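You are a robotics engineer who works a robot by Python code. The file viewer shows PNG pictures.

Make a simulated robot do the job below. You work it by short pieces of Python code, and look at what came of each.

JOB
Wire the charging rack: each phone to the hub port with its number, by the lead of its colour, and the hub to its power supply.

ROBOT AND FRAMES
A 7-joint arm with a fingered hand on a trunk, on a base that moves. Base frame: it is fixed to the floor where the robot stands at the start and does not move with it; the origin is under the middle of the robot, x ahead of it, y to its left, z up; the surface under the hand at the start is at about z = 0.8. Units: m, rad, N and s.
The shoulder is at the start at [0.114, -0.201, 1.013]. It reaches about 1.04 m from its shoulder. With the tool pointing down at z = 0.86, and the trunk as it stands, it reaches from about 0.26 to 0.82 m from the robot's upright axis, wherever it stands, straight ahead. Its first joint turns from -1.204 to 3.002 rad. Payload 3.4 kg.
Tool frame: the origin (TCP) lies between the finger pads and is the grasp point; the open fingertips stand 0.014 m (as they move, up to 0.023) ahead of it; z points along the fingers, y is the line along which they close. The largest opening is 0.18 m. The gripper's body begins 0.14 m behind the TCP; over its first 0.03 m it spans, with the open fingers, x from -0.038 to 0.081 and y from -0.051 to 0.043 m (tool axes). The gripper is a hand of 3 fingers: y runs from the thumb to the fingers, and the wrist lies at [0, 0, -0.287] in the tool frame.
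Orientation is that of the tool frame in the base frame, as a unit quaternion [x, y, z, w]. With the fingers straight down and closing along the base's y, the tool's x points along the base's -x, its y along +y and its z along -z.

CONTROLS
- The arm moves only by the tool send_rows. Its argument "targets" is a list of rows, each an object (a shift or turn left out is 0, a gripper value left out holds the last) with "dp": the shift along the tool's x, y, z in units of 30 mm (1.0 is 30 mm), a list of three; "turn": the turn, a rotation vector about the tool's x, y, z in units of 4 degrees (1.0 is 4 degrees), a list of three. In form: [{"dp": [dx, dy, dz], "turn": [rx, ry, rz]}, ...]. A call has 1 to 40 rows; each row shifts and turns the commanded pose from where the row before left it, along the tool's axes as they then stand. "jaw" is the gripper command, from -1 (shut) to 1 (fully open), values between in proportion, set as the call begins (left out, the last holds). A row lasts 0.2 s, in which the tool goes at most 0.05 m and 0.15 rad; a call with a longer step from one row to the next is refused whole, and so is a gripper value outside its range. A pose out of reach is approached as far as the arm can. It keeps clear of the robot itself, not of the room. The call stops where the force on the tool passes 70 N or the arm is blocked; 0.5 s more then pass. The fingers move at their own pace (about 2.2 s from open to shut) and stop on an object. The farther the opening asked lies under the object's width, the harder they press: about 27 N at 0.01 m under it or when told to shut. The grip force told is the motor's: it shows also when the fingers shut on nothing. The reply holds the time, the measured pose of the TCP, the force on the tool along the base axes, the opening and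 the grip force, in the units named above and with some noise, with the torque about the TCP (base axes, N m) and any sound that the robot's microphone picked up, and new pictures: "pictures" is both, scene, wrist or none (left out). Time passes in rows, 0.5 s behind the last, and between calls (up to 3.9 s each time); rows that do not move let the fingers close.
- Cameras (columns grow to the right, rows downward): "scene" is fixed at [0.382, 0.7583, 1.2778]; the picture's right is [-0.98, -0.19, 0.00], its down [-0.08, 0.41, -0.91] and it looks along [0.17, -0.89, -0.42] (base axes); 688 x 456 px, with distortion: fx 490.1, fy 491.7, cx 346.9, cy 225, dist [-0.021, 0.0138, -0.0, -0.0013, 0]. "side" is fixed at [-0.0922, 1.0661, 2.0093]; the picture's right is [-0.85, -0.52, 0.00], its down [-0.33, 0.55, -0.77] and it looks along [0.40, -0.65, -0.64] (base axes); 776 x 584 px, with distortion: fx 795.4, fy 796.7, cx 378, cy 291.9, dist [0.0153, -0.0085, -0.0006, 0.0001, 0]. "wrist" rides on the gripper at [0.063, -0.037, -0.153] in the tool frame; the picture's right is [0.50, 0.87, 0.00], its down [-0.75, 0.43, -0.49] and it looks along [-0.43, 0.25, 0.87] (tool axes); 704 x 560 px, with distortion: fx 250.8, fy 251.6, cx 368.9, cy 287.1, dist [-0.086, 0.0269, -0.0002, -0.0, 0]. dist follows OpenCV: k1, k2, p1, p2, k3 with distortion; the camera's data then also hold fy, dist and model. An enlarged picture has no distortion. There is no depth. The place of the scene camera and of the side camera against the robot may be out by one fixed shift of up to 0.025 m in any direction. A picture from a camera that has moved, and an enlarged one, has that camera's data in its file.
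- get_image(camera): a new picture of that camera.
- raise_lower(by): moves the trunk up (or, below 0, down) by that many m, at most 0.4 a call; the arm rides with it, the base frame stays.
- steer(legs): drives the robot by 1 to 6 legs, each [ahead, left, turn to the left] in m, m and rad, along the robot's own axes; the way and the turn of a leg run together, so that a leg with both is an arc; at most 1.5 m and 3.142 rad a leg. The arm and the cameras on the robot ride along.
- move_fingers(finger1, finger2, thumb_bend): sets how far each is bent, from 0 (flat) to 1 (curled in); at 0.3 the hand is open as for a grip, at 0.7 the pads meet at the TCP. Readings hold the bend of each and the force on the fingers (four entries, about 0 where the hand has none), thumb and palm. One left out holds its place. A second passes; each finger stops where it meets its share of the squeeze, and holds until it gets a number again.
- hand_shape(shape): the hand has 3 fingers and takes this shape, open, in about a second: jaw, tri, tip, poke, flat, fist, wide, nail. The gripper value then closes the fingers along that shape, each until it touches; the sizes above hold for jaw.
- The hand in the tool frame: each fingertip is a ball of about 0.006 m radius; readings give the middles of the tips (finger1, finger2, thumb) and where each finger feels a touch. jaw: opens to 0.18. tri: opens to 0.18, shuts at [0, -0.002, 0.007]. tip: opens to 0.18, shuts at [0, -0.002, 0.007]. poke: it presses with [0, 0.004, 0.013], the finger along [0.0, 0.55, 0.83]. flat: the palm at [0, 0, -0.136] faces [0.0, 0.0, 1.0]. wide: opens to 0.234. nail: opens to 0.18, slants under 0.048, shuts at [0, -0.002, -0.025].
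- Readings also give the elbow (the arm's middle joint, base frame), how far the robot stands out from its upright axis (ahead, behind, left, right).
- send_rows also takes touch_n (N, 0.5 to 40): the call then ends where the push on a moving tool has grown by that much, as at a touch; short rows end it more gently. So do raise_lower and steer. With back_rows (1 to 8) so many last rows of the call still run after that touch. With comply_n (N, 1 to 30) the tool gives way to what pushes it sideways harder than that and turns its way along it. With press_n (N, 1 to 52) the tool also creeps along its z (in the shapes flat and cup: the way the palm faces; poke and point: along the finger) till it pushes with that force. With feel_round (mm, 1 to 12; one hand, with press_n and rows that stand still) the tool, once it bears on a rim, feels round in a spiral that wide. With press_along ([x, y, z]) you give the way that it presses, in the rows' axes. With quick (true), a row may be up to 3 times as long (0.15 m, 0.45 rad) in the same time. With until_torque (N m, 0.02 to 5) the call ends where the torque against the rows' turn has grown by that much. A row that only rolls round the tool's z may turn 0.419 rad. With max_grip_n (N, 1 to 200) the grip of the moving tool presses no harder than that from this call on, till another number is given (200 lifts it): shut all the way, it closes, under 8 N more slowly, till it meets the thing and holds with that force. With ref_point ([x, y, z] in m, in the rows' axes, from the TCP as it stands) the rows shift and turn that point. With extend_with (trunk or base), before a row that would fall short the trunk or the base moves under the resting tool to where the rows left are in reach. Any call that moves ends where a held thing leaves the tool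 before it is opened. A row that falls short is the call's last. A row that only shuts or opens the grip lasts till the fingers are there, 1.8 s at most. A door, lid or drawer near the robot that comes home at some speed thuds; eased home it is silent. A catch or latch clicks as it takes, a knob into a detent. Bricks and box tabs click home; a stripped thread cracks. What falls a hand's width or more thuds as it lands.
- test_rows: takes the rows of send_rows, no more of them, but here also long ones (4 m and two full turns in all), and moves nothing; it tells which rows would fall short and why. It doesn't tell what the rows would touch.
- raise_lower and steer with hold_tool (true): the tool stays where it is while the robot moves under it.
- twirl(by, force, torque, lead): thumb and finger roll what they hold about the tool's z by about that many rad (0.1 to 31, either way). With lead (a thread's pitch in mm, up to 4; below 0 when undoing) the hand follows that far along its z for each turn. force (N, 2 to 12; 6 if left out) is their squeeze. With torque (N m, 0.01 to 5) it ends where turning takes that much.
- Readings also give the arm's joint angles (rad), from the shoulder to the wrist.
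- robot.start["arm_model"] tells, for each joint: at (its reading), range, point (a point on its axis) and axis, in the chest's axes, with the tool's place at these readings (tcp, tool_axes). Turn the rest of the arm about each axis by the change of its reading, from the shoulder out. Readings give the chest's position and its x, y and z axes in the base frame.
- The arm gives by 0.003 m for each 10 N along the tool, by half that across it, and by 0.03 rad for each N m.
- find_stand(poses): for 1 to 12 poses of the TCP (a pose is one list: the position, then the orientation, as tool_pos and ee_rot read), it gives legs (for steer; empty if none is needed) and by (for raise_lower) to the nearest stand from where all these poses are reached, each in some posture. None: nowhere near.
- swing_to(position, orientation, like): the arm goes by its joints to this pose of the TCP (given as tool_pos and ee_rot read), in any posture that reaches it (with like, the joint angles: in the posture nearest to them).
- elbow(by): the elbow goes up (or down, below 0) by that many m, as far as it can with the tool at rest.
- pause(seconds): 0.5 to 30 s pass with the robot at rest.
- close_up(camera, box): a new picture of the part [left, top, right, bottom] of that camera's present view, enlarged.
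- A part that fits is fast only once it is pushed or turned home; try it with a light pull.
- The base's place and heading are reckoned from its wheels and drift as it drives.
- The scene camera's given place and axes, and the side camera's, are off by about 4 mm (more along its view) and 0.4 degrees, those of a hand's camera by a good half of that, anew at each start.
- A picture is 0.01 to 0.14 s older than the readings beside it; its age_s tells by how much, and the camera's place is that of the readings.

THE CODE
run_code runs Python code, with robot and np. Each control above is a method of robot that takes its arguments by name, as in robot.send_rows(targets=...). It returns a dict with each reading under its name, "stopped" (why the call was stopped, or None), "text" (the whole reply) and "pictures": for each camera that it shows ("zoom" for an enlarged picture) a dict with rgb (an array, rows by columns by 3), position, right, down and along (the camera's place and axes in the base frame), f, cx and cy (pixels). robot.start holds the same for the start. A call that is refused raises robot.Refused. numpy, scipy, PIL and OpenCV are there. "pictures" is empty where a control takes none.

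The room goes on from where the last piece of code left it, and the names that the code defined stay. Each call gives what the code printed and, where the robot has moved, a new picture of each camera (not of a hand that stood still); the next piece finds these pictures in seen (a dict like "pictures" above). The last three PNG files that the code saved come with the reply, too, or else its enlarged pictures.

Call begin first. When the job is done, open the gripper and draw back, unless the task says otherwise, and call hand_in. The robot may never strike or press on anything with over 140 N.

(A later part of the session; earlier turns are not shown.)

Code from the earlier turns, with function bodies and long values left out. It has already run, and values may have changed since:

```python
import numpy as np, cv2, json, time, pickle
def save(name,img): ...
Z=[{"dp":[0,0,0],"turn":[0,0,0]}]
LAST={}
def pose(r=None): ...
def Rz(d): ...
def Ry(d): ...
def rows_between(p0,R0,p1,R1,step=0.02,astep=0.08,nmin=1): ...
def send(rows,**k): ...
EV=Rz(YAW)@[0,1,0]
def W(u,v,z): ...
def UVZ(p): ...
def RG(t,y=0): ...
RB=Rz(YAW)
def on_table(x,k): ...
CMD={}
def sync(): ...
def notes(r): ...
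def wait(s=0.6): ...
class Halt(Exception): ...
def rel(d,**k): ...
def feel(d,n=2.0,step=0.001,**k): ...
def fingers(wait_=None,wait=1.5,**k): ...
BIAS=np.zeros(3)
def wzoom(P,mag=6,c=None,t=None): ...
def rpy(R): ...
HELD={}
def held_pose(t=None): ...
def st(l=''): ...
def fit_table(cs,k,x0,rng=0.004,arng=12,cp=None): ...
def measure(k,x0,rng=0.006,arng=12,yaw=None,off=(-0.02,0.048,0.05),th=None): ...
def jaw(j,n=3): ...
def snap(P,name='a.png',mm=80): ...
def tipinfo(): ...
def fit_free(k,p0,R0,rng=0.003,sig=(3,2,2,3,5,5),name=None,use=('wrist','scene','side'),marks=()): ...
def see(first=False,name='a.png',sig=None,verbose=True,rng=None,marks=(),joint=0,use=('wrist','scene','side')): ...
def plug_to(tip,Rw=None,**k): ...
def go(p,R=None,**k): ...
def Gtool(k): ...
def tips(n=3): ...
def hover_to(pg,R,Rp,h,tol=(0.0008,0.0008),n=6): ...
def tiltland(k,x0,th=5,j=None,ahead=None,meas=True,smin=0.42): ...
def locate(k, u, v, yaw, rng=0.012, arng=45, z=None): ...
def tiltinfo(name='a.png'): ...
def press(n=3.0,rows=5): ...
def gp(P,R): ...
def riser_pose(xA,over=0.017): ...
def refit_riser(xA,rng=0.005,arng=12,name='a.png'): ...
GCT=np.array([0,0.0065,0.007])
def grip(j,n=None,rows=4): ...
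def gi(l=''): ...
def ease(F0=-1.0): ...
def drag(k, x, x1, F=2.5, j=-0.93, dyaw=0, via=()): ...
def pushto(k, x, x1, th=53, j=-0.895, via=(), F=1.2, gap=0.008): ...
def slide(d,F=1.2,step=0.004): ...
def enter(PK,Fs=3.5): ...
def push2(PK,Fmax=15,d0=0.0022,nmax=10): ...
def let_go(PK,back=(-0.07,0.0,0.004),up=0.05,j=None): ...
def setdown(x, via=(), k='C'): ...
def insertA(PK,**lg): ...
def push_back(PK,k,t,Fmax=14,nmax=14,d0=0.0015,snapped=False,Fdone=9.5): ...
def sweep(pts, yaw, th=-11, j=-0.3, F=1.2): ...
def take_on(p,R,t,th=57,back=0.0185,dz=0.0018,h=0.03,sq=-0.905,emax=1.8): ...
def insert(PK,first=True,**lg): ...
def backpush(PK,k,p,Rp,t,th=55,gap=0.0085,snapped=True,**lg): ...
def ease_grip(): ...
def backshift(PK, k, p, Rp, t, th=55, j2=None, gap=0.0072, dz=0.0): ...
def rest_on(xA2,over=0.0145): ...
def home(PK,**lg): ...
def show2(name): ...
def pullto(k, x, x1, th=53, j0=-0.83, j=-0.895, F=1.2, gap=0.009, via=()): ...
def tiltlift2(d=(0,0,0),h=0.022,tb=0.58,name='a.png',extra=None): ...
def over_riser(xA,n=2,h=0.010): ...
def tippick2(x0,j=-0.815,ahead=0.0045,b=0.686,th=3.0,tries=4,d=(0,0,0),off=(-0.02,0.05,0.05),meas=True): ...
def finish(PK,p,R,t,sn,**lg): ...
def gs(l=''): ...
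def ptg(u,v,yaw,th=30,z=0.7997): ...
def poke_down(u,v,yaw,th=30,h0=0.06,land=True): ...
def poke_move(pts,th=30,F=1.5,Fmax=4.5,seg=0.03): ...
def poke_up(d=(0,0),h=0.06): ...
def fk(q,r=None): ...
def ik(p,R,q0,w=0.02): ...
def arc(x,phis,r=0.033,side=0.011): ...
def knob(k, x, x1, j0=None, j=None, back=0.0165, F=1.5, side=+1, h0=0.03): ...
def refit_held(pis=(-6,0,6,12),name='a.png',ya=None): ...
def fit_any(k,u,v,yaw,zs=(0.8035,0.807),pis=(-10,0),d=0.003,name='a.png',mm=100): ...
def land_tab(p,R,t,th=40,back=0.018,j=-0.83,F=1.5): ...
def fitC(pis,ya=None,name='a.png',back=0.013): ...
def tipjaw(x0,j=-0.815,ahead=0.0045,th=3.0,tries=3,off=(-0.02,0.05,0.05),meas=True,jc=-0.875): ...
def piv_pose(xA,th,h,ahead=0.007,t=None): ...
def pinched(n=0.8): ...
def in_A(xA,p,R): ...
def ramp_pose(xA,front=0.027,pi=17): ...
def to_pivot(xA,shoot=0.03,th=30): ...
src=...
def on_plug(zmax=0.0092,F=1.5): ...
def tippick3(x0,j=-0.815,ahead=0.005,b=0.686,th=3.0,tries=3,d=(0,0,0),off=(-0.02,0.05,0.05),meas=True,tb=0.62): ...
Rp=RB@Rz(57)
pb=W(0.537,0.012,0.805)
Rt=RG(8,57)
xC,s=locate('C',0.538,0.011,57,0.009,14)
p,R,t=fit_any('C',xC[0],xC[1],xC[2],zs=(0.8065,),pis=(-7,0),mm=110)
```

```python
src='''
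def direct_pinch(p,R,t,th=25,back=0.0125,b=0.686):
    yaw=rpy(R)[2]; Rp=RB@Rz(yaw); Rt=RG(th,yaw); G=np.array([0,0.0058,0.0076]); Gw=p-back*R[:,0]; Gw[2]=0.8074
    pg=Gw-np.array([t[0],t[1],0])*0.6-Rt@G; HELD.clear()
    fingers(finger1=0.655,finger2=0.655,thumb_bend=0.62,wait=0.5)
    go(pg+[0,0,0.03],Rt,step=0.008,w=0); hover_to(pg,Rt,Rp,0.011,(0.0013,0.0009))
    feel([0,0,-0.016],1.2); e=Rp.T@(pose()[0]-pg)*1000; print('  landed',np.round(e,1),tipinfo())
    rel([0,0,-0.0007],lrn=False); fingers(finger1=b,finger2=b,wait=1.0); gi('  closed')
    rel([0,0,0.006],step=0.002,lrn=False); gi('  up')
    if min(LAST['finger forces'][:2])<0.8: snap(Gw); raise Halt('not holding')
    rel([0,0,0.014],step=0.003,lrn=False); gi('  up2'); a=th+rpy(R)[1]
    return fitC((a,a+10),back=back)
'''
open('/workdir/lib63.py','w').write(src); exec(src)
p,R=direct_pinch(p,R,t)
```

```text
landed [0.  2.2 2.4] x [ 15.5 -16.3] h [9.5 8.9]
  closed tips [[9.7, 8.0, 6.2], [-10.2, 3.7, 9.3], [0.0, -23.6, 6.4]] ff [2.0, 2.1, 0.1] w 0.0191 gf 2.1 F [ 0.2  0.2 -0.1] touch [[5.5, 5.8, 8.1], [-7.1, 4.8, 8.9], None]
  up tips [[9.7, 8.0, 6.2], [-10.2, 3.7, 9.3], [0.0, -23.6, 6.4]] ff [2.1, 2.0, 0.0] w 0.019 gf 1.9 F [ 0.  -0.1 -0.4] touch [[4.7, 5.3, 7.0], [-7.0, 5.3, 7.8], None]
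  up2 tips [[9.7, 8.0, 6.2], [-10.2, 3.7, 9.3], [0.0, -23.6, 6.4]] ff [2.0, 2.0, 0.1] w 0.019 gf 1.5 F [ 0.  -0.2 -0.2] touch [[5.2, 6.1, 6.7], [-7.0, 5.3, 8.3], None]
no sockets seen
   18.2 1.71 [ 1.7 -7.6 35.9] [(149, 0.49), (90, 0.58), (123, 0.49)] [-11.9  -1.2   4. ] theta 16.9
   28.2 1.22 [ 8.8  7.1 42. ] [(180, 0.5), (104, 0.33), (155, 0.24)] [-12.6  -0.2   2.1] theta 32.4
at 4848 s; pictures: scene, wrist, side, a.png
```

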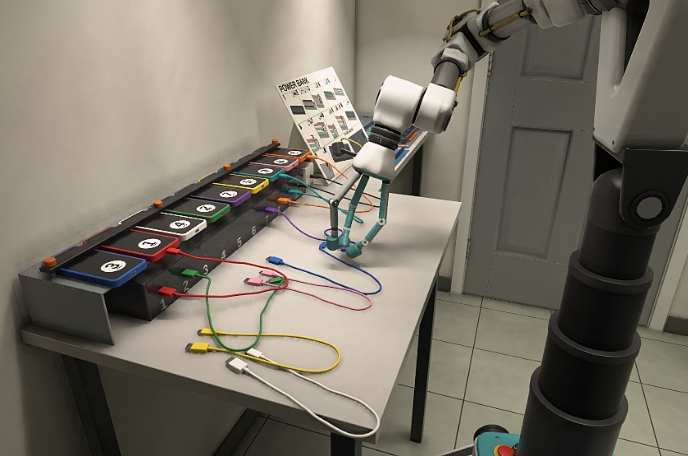

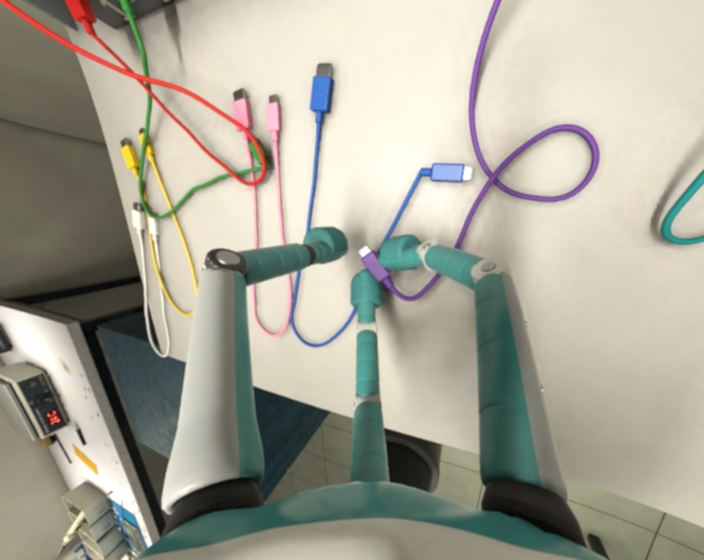

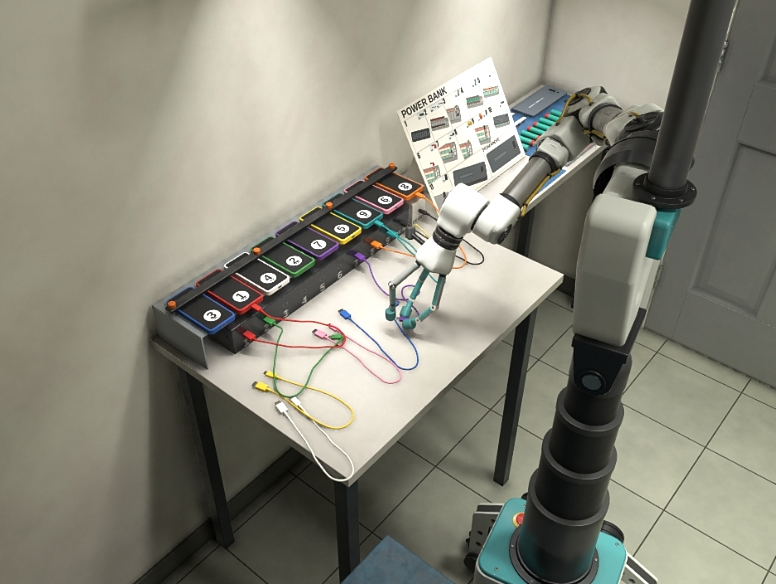

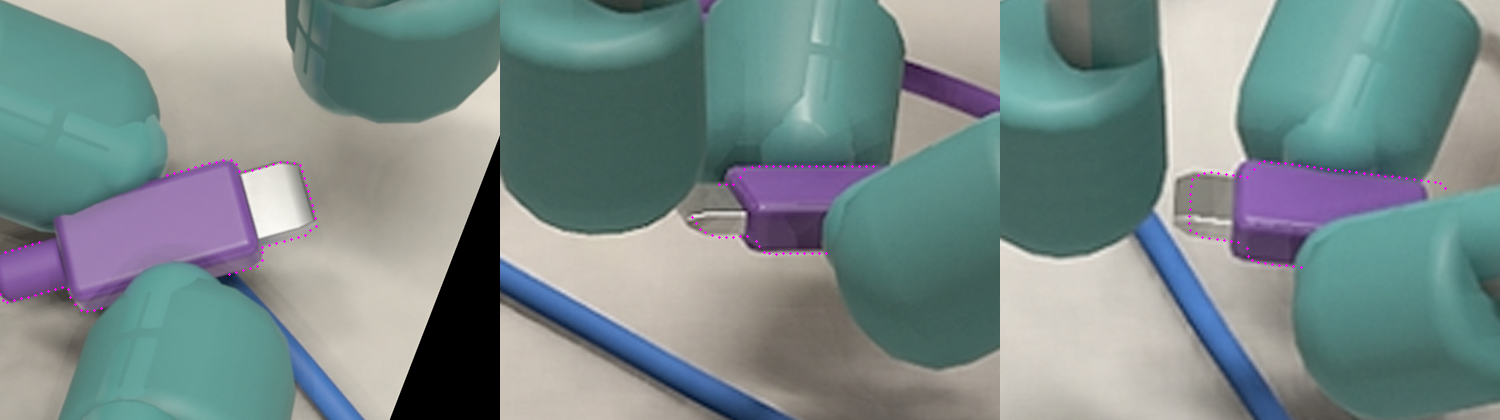

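```python
src='''
def skew():
    a=HELD['R'][:,0]; R=RG(30,0); return float(np.degrees(np.arctan2(*(RB.T@R@a)[1::-1])))
def piv_pose(xA,th,h,ahead=0.007,t=None):
    pa,Ra=on_table(xA,'A'); g=pa+ahead*Ra[:,0]; g[2]=0.7997+h; R=RG(th,xA[2]-skew()); t=BIAS if t is None else t
    gp=HELD['p']-HELD['R'][:,0]*(HELD['R'][:,0]@(HELD['p']-HELD['G']))
    return g-t-R@gp,R
'''
open('/workdir/lib64.py','w').write(src); exec(src)
print(skew()); xA=np.array([0.6715,0.0529,-12.5])
pt,Rt=pose(); Rm=RG(28,35); go(W(0.60,0.03,0.83)-Rm@HELD['G'],Rm,step=0.005,w=0); pinched(); gs('mid')
pg,Rg=piv_pose(xA,35,0.026,0.012); go(pg,Rg,step=0.005,w=0); pinched()
pg2,Rg2=piv_pose(xA+[0,0,-10],48,0.026,0.036); go(pg2+0.012*EV,Rg2,step=0.005,w=0,touch_n=3); pinched()
pg,Rg=piv_pose(xA,33,0.020,0.012); go(pg,Rg,step=0.005); pinched(); gs('over')
p,R,tip=see(True,None,rng=0.0024,sig=(2,2,2,6,8,8)); xA2,s=refit_riser(xA,0.004,8); in_A(xA2,p,R)
```

```text
-21.345418234761144
mid x [  9.7 -10.2] y [  8.    3.7 -23.6] ff [2.2, 2.2, 0.0] w 0.0191 touch [[5.1, 6.6, 7.1], [-7.4, 5.2, 7.9], None]
over x [  9.7 -10.2] y [  8.    3.7 -23.6] ff [2.2, 2.1, 0.0] w 0.0195 touch [[4.8, 7.4, 6.9], [-6.6, 4.6, 8.6], None]
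  t [0.7 0.5 0.5] 4 tip [701.52  46.47 822.63] rpy [  7.2 -10.6 -12.4] slip [ 0.9 -0.2 -0.2] [0.49, 0.65, 0.65]
  riser [673.9  54.3 -12. ] 0.52
  pinch in A frame [ 8.7 -3.1 22.5] tail [-5.4 -1.6 16.5] grip [-13.   -0.9   3.4] theta 21.4
at 4859 s; pictures: scene, wrist, side, a.png
```

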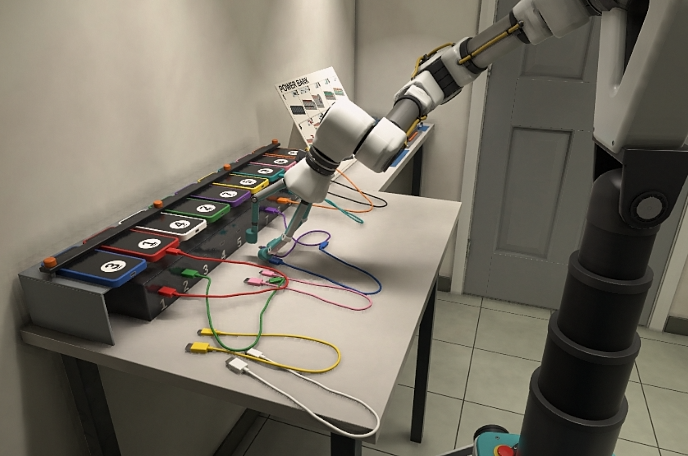

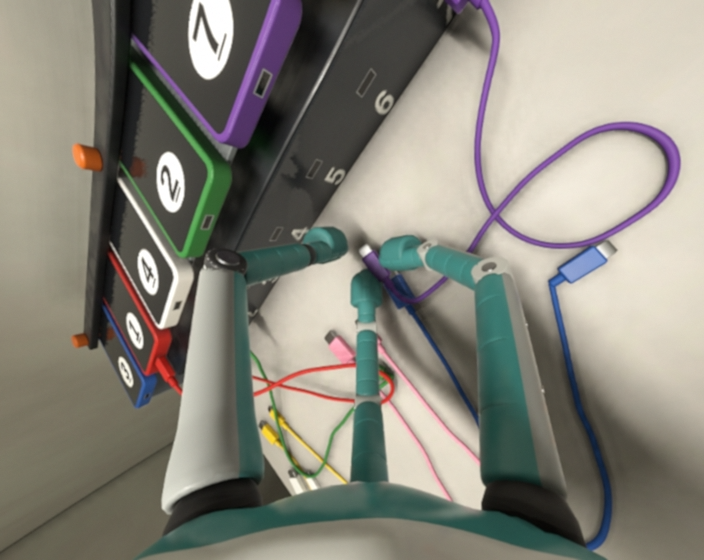

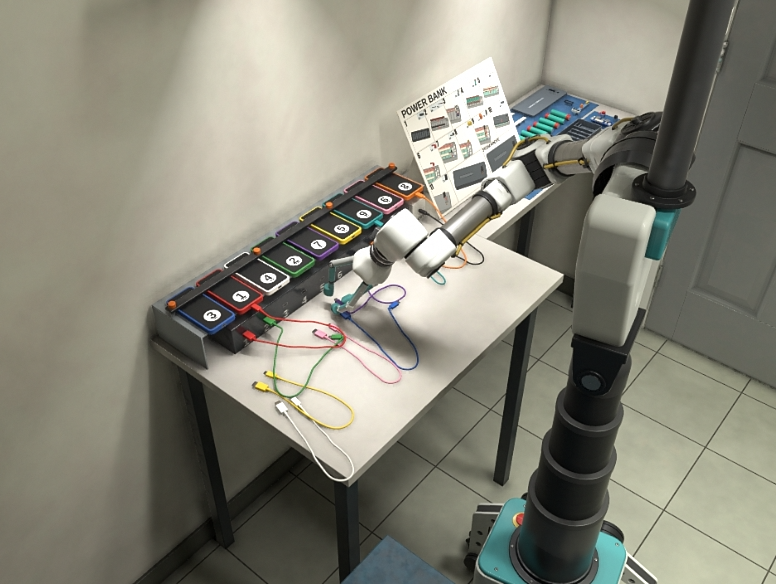

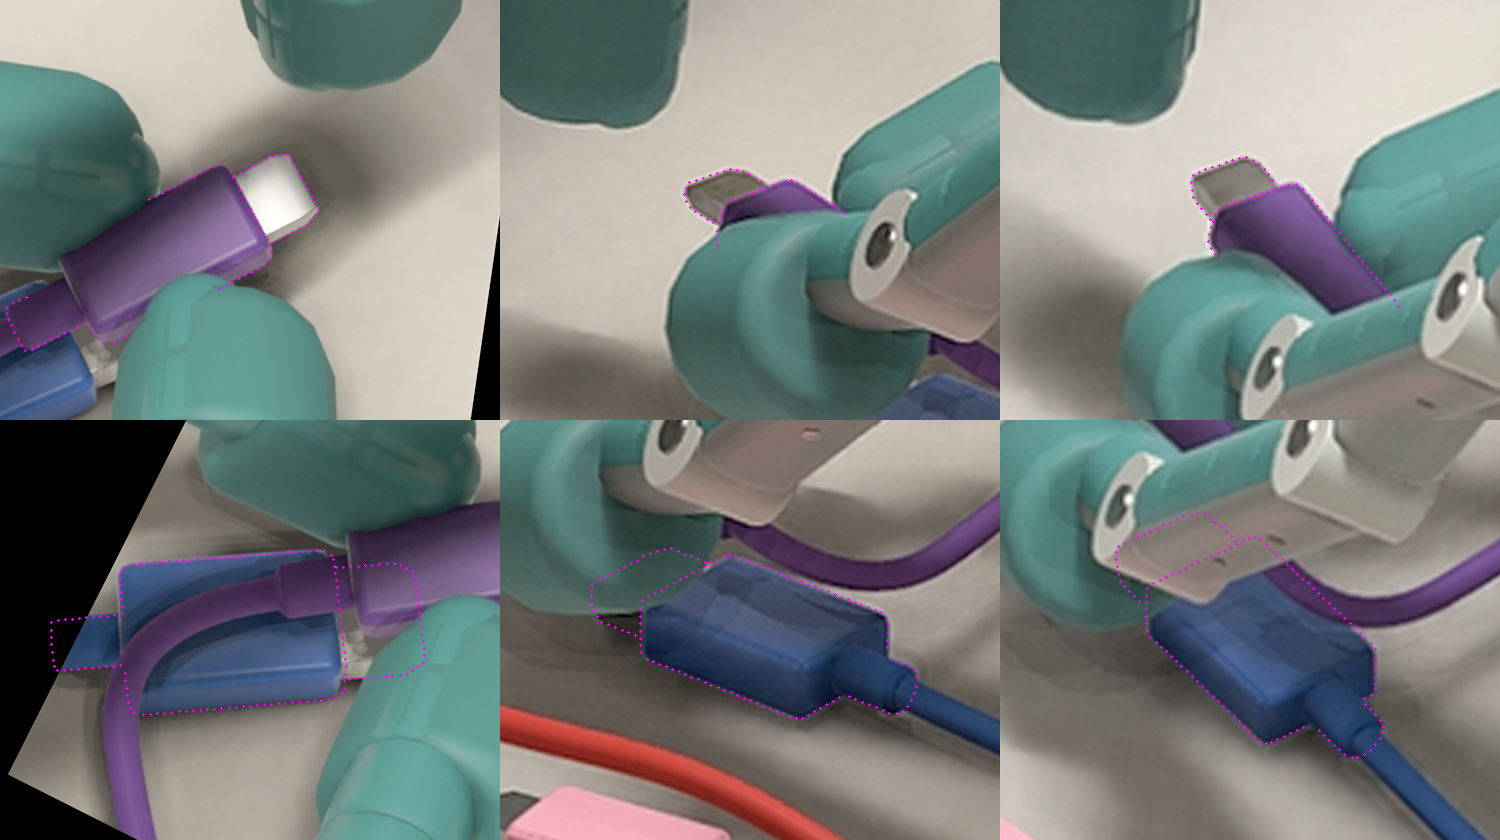

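```python
xA=xA2; t=HELD['t']
pg,Rg=piv_pose(xA,33,0.0145,0.0125,t); hover_to(pg,Rg,RB@Rz(xA[2]),0.0,(0.0012,0.0009),n=4)
s=feel([0,0,-0.012],1.3); gi('down'); print(tipinfo())
pt,Rt=pose(); g=pt+t+Rt@(HELD['p']-HELD['R'][:,0]*0.013)
Rn=RB@Rz(xA[2])@Ry(14); HELD['R']=Rt.T@Rn; HELD['p']=Rt.T@(g+0.013*Rn[:,0]-t-pt)
p,R,tip=see(True,'a.png',rng=0.003,sig=(2,2,2,8,10,8)); in_A(xA,p,R)
```

```text
down tips [[9.7, 8.0, 6.2], [-10.5, 2.5, 9.3], [0.0, -23.6, 6.4]] ff [2.4, 2.4, 0.1] w 0.0189 gf 2.1 F [ 0.4 -0.   0.8] touch [[4.8, 7.2, 6.9], [-5.9, 4.1, 7.8], None]
x [  9.7 -10.5] h [8.4 8.9]
  t [1.3 1.3 0.5] 4 tip [703.47  48.53 800.24] rpy [ 2.9 18.2 -9.9] slip [-1.4 -0.5 -0.6] [0.41, 0.21, 0.61]
  pinch in A frame [12.1 -0.6  9.1] tail [-2.8 -0.7 11.4] grip [-13.2  -0.3   2.5] theta 51.9
at 4864 s; pictures: scene, wrist, side, a.png
```

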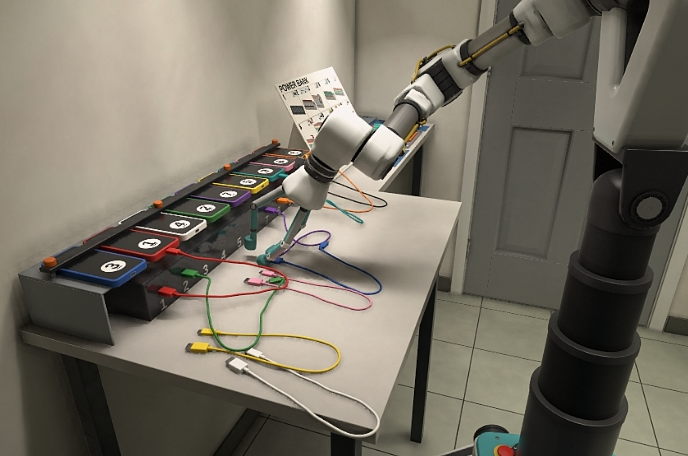

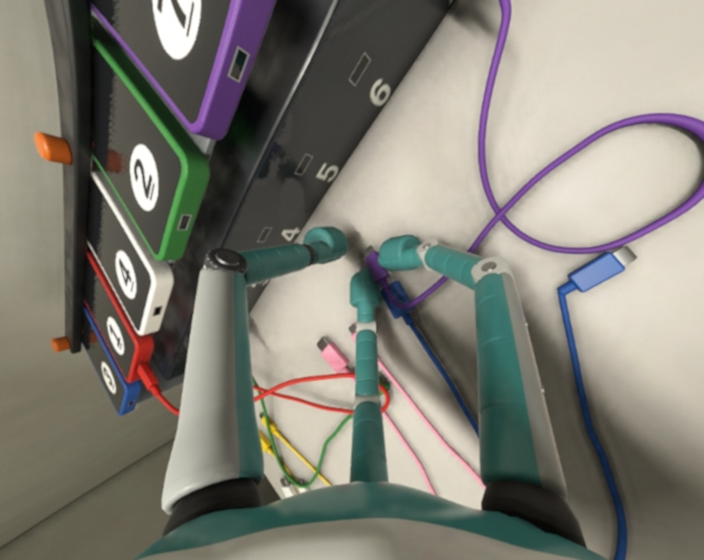

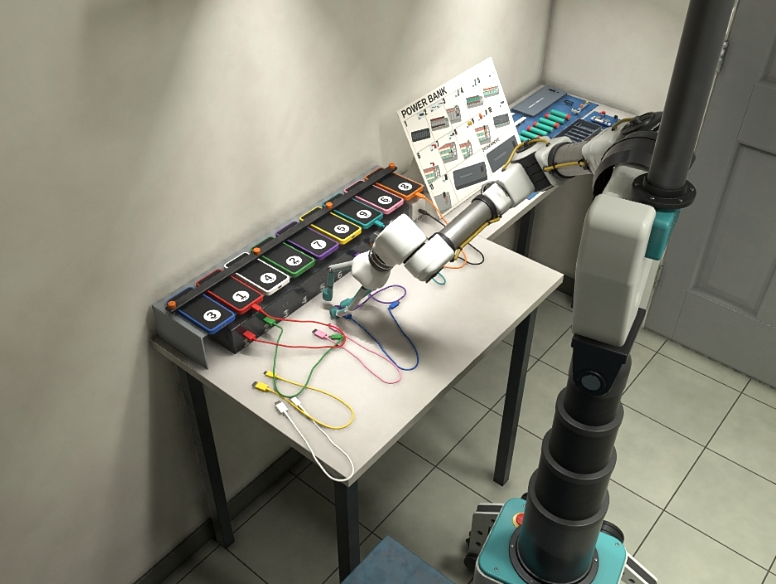

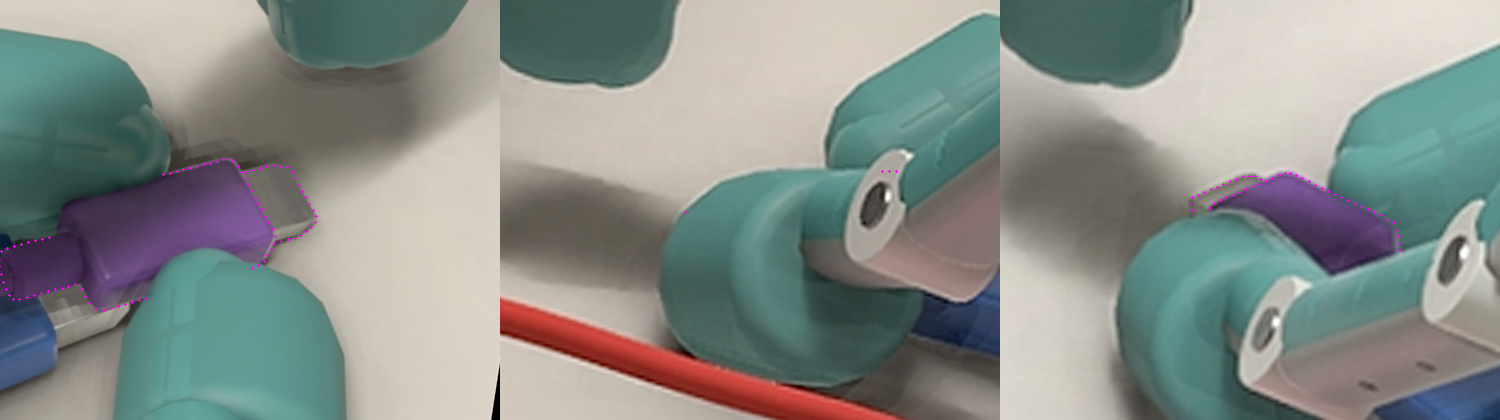

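```python
src='''
def ramp_look(p,R,xA,name='a.png',rng=0.0018):
    p,R,q,t,img=fit_free('C',p,R,rng=rng,sig=(2,2,2,6,6,8),name=name); pt,Rt=pose(); pa,Ra=on_table(xA,'A'); pa[2]=0.7997
    L=(pt+t+tips(2)@Rt.T-p)@R*1000
    print('  ramp',np.round(Ra.T@(p-pa)*1000,1),rpy(R),[x[1] for x in q],'tips',np.round(L,1).tolist())
    return p,R,t,L
def ramp_cage(p,R,xA,th=35,back=0.0175,j=-0.82):
    HELD.clear(); jaw(j,3); sync(); rel([0,0,0.002],step=0.001,lrn=False); wait(1.0); gi('  caged')
    p,R,t,L=ramp_look(p,R,xA,None,0.0024)
    yaw=rpy(R)[2]; Rp=RB@Rz(yaw); Rt=RG(th,yaw); Gw=p-back*R[:,0]; Gw[2]=0.8076
    pg=Gw-t*[1,1,0]-Rt@GCT
    go(pg+[0,0,0.003],Rt,step=0.002,astep=0.04); hover_to(pg,Rt,Rp,0.0025,(0.0013,0.0008),n=4)
    feel([0,0,-0.007],1.2); e=Rp.T@(pose()[0]-pg)*1000; print('  landed',np.round(e,1),tipinfo()); gi()
    return ramp_look(p,R,xA)
'''
open('/workdir/lib65.py','w').write(src); exec(src)
p,R,t,L=ramp_cage(p,R,xA)
```

```text
caged tips [[12.5, 6.5, 7.5], [-12.4, 7.8, 8.1], [0.4, -15.2, 7.1]] ff [0.0, 0.1, 0.1] w 0.0154 gf 0.1 F [ 0.1 -0.2 -0.2] touch []
  ramp [21.6  0.4  3.3] [ 3.8 20.1 -1.3] [0.26, 0.57, 0.56] tips [[-9.9, -13.0, 5.3], [-14.6, 11.1, 0.9], [0.4, 3.3, 21.0]]
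  landed [-0.9  0.7  0.8] x [ 14.  -12.4] h [7.4 7.5]
 tips [[14.0, 7.9, 7.7], [-12.4, 8.5, 7.0], [0.4, -15.2, 7.1]] ff [1.2, 0.8, 0.0] w 0.0163 gf 0.1 F [0.3 0.  1.5] touch [[9.8, 9.7, 14.9], [-8.8, 10.6, 14.1], None]
  ramp [18.4  1.5  3.9] [ 8.6 18.5  2.7] [0.48, 0.49, 0.5] tips [[-17.6, -12.1, 1.4], [-15.4, 11.7, -1.4], [-2.7, 0.8, 18.7]]
at 4876 s; pictures: scene, wrist, side, a.png
```

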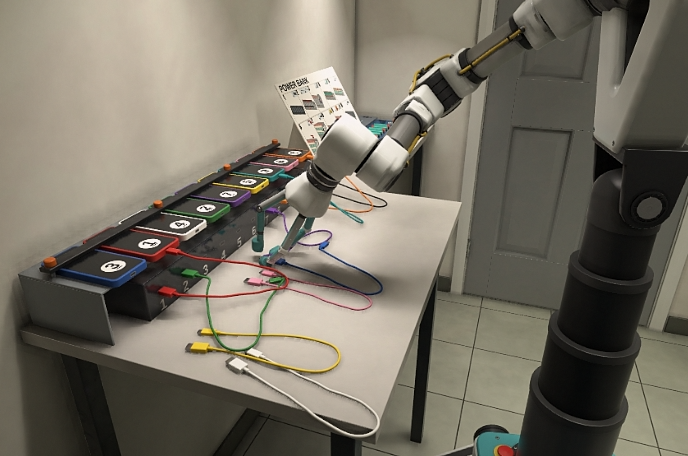

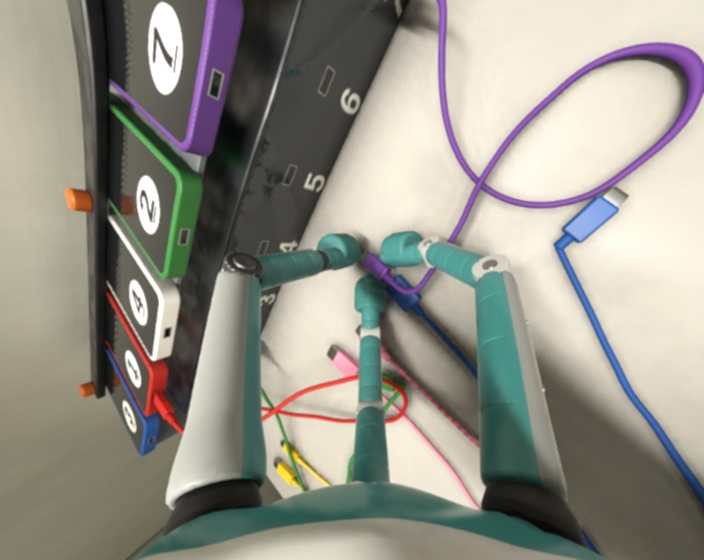

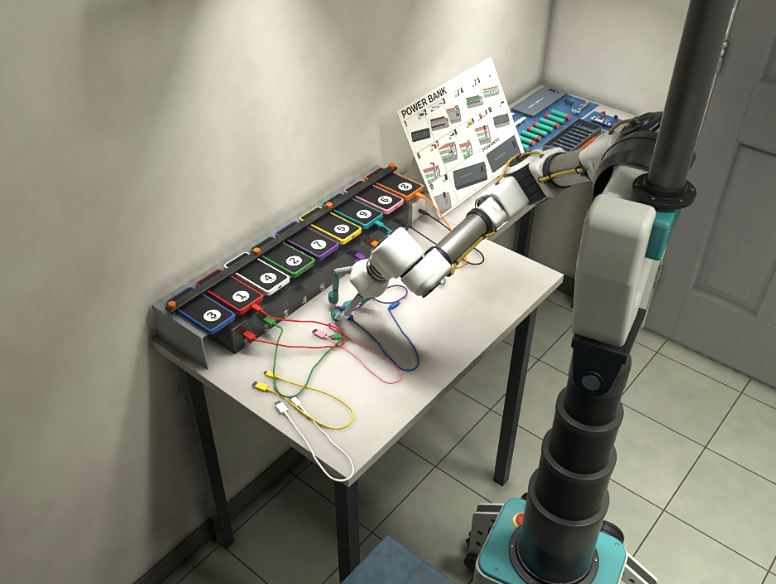

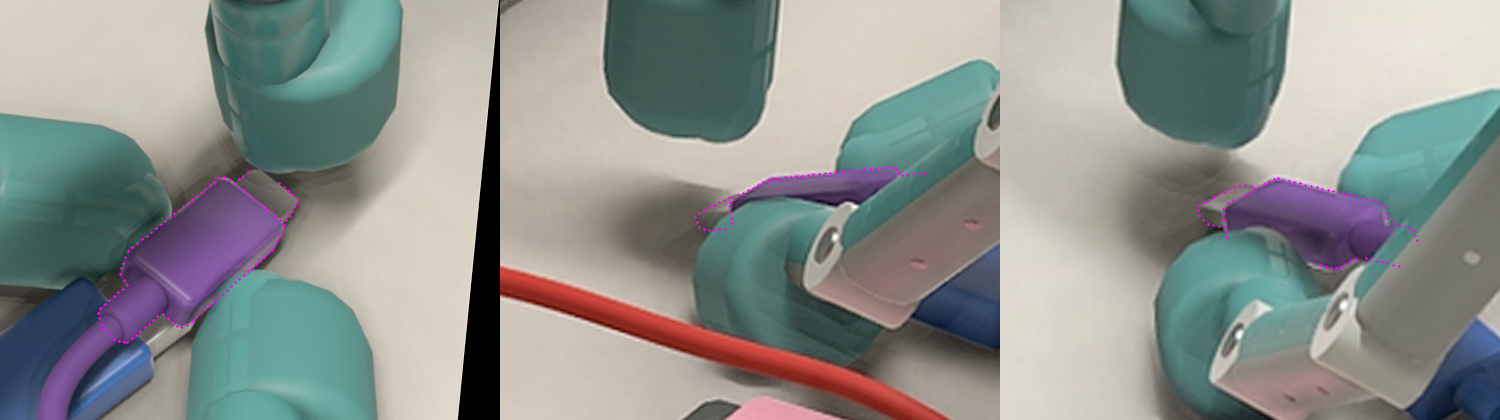

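```python
grip(-0.89,200,3); gi('shut'); wait(0.5); gi('0.5s'); wait(1.0); gi('1.5s')
p,R,t,L=ramp_look(p,R,xA)
```

```text
shut tips [[9.7, 1.8, 7.3], [-10.8, 3.0, 7.0], [-0.2, -5.7, 5.4]] ff [4.3, 4.1, 1.4] w 0.0096 gf 2.9 F [-0.   0.   0.4] touch [[5.7, 2.5, 6.3], [-5.9, 3.0, 6.7], [0.1, -2.1, 8.5]]
0.5s tips [[10.2, 3.6, 7.1], [-10.5, 4.3, 7.0], [0.3, -8.5, 5.1]] ff [2.6, 2.5, 0.0] w 0.0087 gf 0.0 F [ 0.1 -0.1 -0.2] touch [[5.6, 2.3, 7.5], [-6.0, 4.3, 7.3], None]
1.5s tips [[11.3, 7.6, 8.3], [-10.5, 6.8, 6.8], [-0.4, -10.9, 7.2]] ff [2.8, 1.6, 0.1] w 0.0099 gf 0.0 F [0.  0.2 0.5] touch [[7.5, 8.1, 10.3], [-6.5, 7.1, 8.0], None]
  ramp [19.5  1.1  3.1] [ 6.7 19.6 -0.6] [0.42, 0.48, 0.55] tips [[-14.6, -12.3, 4.2], [-14.7, 10.5, 1.7], [-5.6, 0.8, 16.7]]
at 4880 s; pictures: scene, wrist, side, a.png
```

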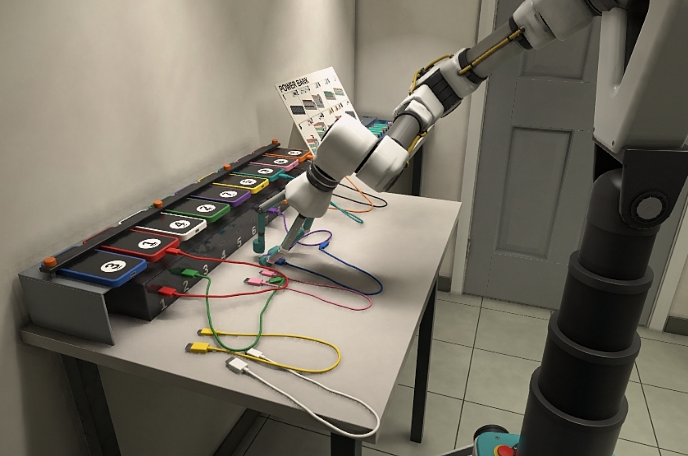

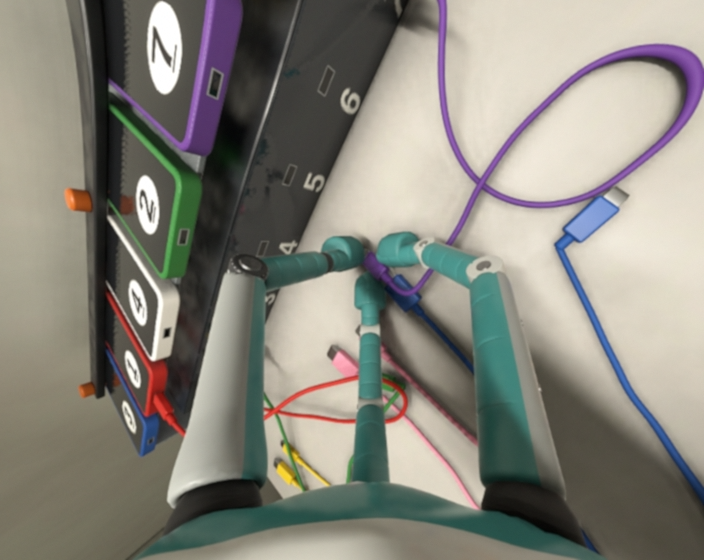

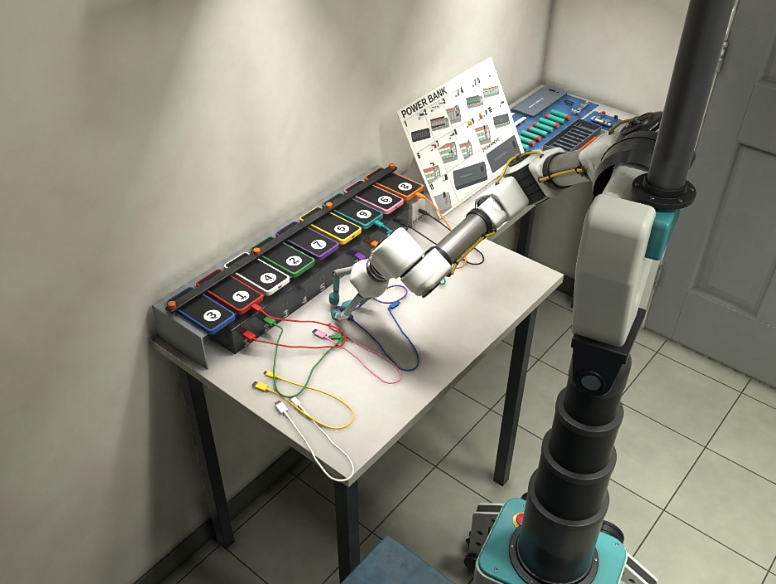

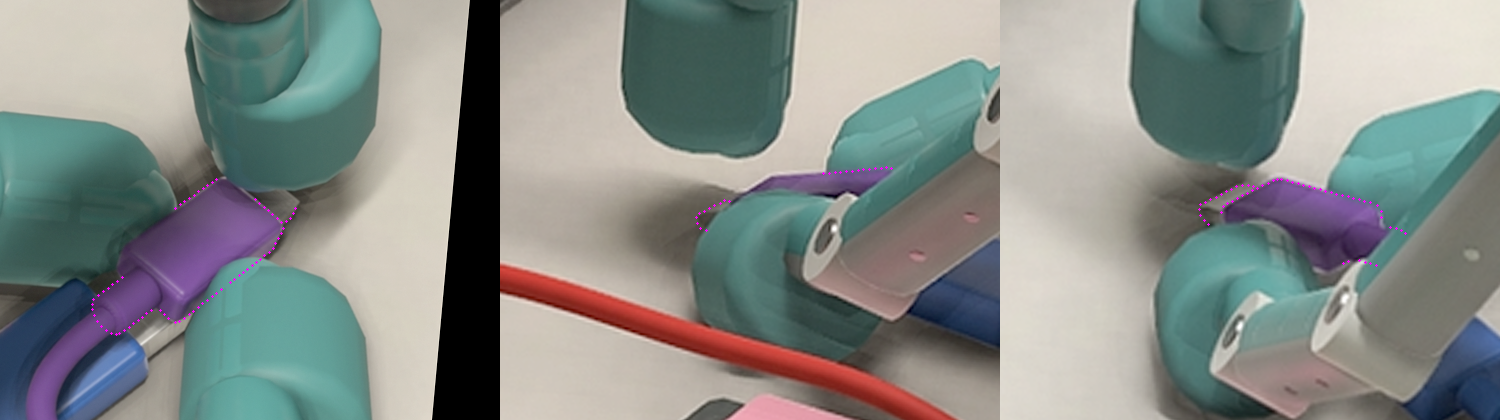

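```python
pt,Rt=pose(); HELD.clear(); HELD.update(k='C',G=np.array([0,0.006,0.0076]),R=Rt.T@R,p=Rt.T@(p-t-pt),t=t)
rel([0,0,0.004],step=0.001,lrn=False); gi('up4')
rel([0,0,0.012],step=0.002,lrn=False); gi('up16'); pinched()
p,R,tp=see(True,None,rng=0.003,sig=(2,2,2,6,6,6)); xA,s=refit_riser(xA-[0.006,0,0],0.008,10); in_A(xA,p,R)
```

```text
!! stopped in row 1: the held thing left the tool; the commanded pose is now the measured one
STOPPED: stopped in row 1: the held thing left the tool; the commanded pose is now the measured one
up4 tips [[10.4, 6.5, 7.6], [-9.9, 5.6, 7.8], [-0.4, -10.9, 7.2]] ff [4.4, 4.5, 0.0] w 0.0094 gf 0.0 F [-0.2  0.1 -0.4] touch [[5.2, 5.4, 7.0], [-5.9, 6.4, 8.1], None]
up16 tips [[10.4, 5.9, 6.7], [-10.7, 5.8, 6.8], [-0.4, -10.9, 7.2]] ff [5.4, 5.3, 0.0] w 0.0099 gf 0.1 F [ 0.1 -0.2  0.2] touch [[6.2, 5.5, 7.1], [-6.1, 6.7, 6.7], None]
  t [1.9 2.5 0.5] 4 tip [700.06  50.92 816.31] rpy [ 5.5 18.4 -1.1] slip [-1.8 -3.   2.4] [0.48, 0.67, 0.63]
  riser [668.   54.   -9.7] 0.56
  pinch in A frame [13.6  1.4 23.3] tail [-0.4 -2.6 27.6] grip [-12.9   1.9   0.3] theta 53.8
at 4886 s; pictures: scene, wrist, side, a.png
```

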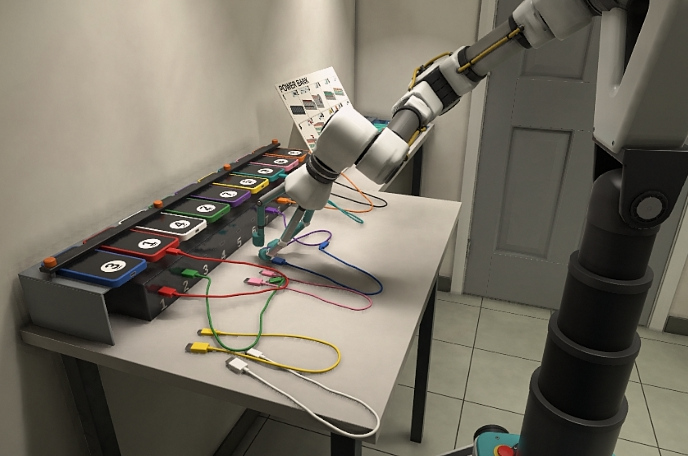

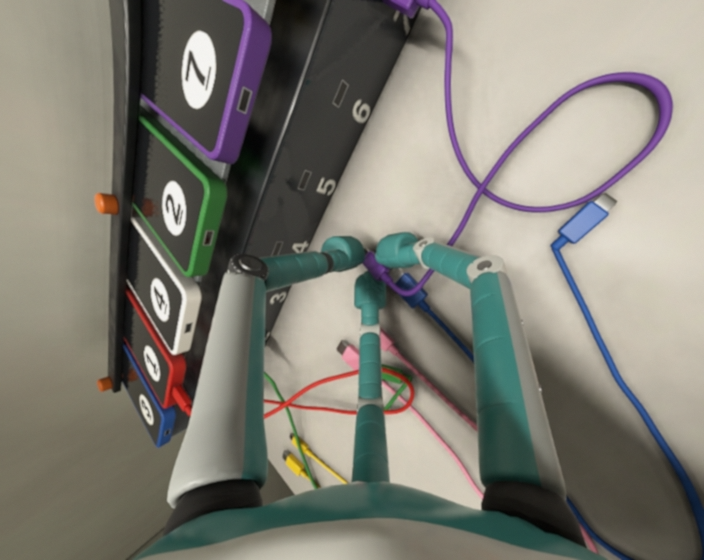

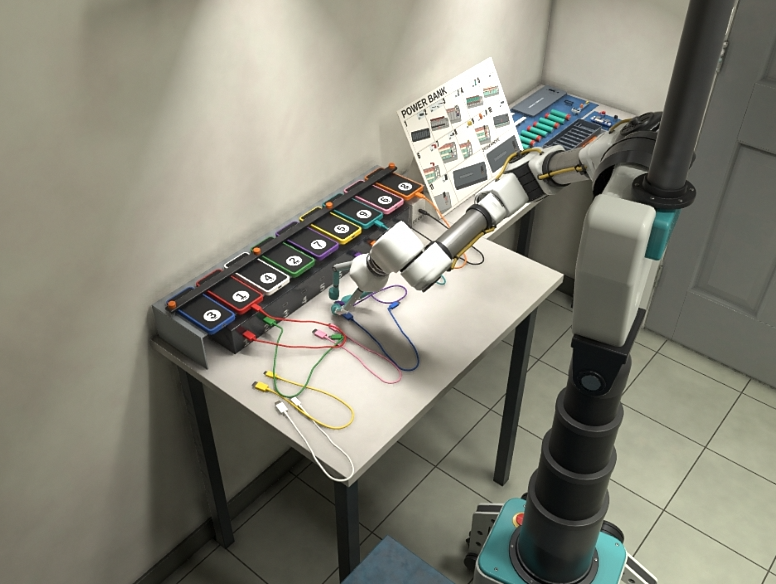

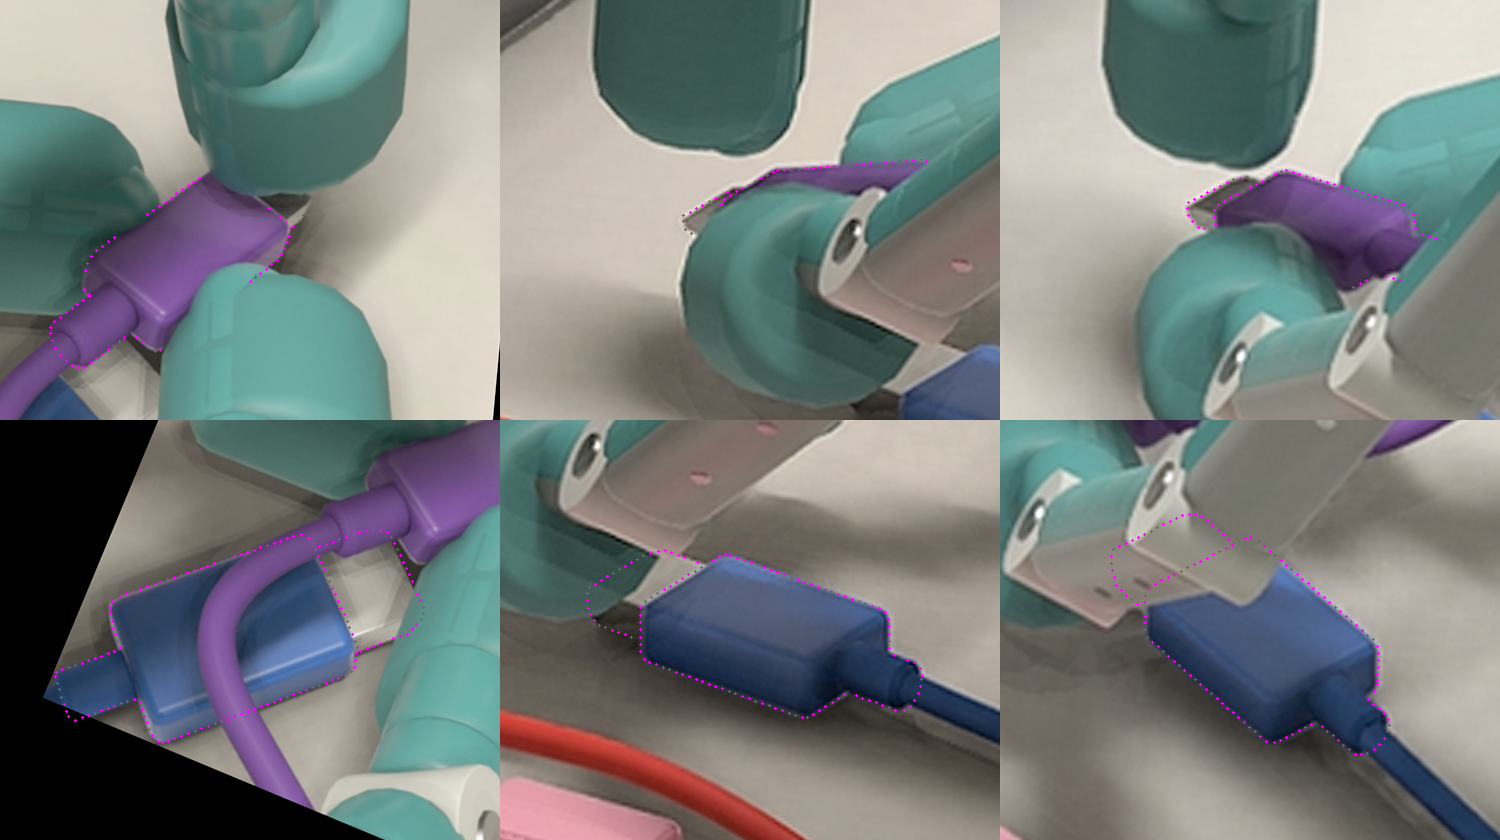

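```python
tip,Rp=riser_pose(xA,0.010)
plug_to(tip+[0,0,0.014],Rp,step=0.004); pinched()
p,R,tp=see(True,None,rng=0.0024,sig=(2,2,2,5,6,6)); xA,s=refit_riser(xA,0.003,6,name=None); in_A(xA,p,R)
bk=-(HELD['R'].T@(HELD['G']-HELD['p']))[0]; tip,Rp=riser_pose(xA,bk-0.0045); print('over',bk-0.0045)
for i in range(5):
    plug_to(tip+[0,0,0.005+0.001*(i%2)],Rp,step=0.003); p,R=held_pose(HELD['t']); e=Rp.T@(p+0.0067*R[:,0]-tip)*1000
    if abs(e[1])<0.6 and abs(e[0])<1.0: break
print(np.round(e,1)); feel([0,0,-0.012],1.5); gi('touch'); print(tipinfo())
p,R,tp=see(True,None,rng=0.0024,sig=(2,2,2,5,8,6)); in_A(xA,p,R); im0=HELD['img']
r=send(Z*8,press_n=6.0,press_along=(CMD['R'].T@[0,0,-1.]).tolist()); notes(r); wait(0.5); sync(); gi('pressed'); print(tipinfo())
p,R,tp=see(True,None,rng=0.003,sig=(2,2,3,5,10,6)); in_A(xA,p,R); save('a.png',np.vstack([im0,HELD['img']]))
```

```text
t [-0.2  0.8 -0.9] 4 tip [660.72  56.93 821.47] rpy [ 0.9 -0.1 -9.3] slip [3.2 4.4 1.1] [0.44, 0.65, 0.6]
  riser [667.7  54.3  -9.5] 0.57
  pinch in A frame [-30.1  -1.1  21. ] tail [-42.    1.3  21.7] grip [-16.1  -2.5  -0.7] theta 53.5
over 0.011594443440175316
[-0.  -0.3  5.2]
touch tips [[9.7, 6.0, 7.2], [-9.7, 5.1, 6.8], [-0.4, -10.9, 7.2]] ff [7.8, 9.6, 0.0] w 0.0095 gf 0.1 F [-0.4 -0.3  1.5] touch [[6.3, 6.5, 6.8], [-5.8, 6.7, 7.5], None]
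x [ 9.7 -9.7] h [15.8 14.7]
  t [-0.3 -0.2  0.7] 4 tip [661.32  54.02 814.5 ] rpy [  1.3  -0.  -10.5] slip [-1.3 -2.  -1.1] [0.53, 0.62, 0.58]
  pinch in A frame [-27.7  -1.8  15.2] tail [-40.9  -0.7  14.8] grip [-14.7  -0.8   0.4] theta 53.5
pressed tips [[10.5, 6.1, 6.9], [-9.7, 5.0, 6.7], [-0.4, -10.9, 7.2]] ff [8.1, 14.5, 0.0] w 0.0091 gf 0.1 F [-0.8  0.2  6.2] touch [[6.3, 4.9, 6.9], [-7.1, 6.1, 10.3], None]
x [10.5 -9.7] h [15.8 14.7]
  t [0.3 0.9 0.8] 4 tip [661.55  54.62 814.14] rpy [ 1.5  0.3 -9.9] slip [-0.4 -0.9 -0.4] [0.52, 0.62, 0.59]
  pinch in A frame [-27.2  -0.4  15.2] tail [-40.8  -0.5  14.6] grip [-14.4   0.2   0.7] theta 53.9
at 4900 s; pictures: scene, wrist, side, a.png
```

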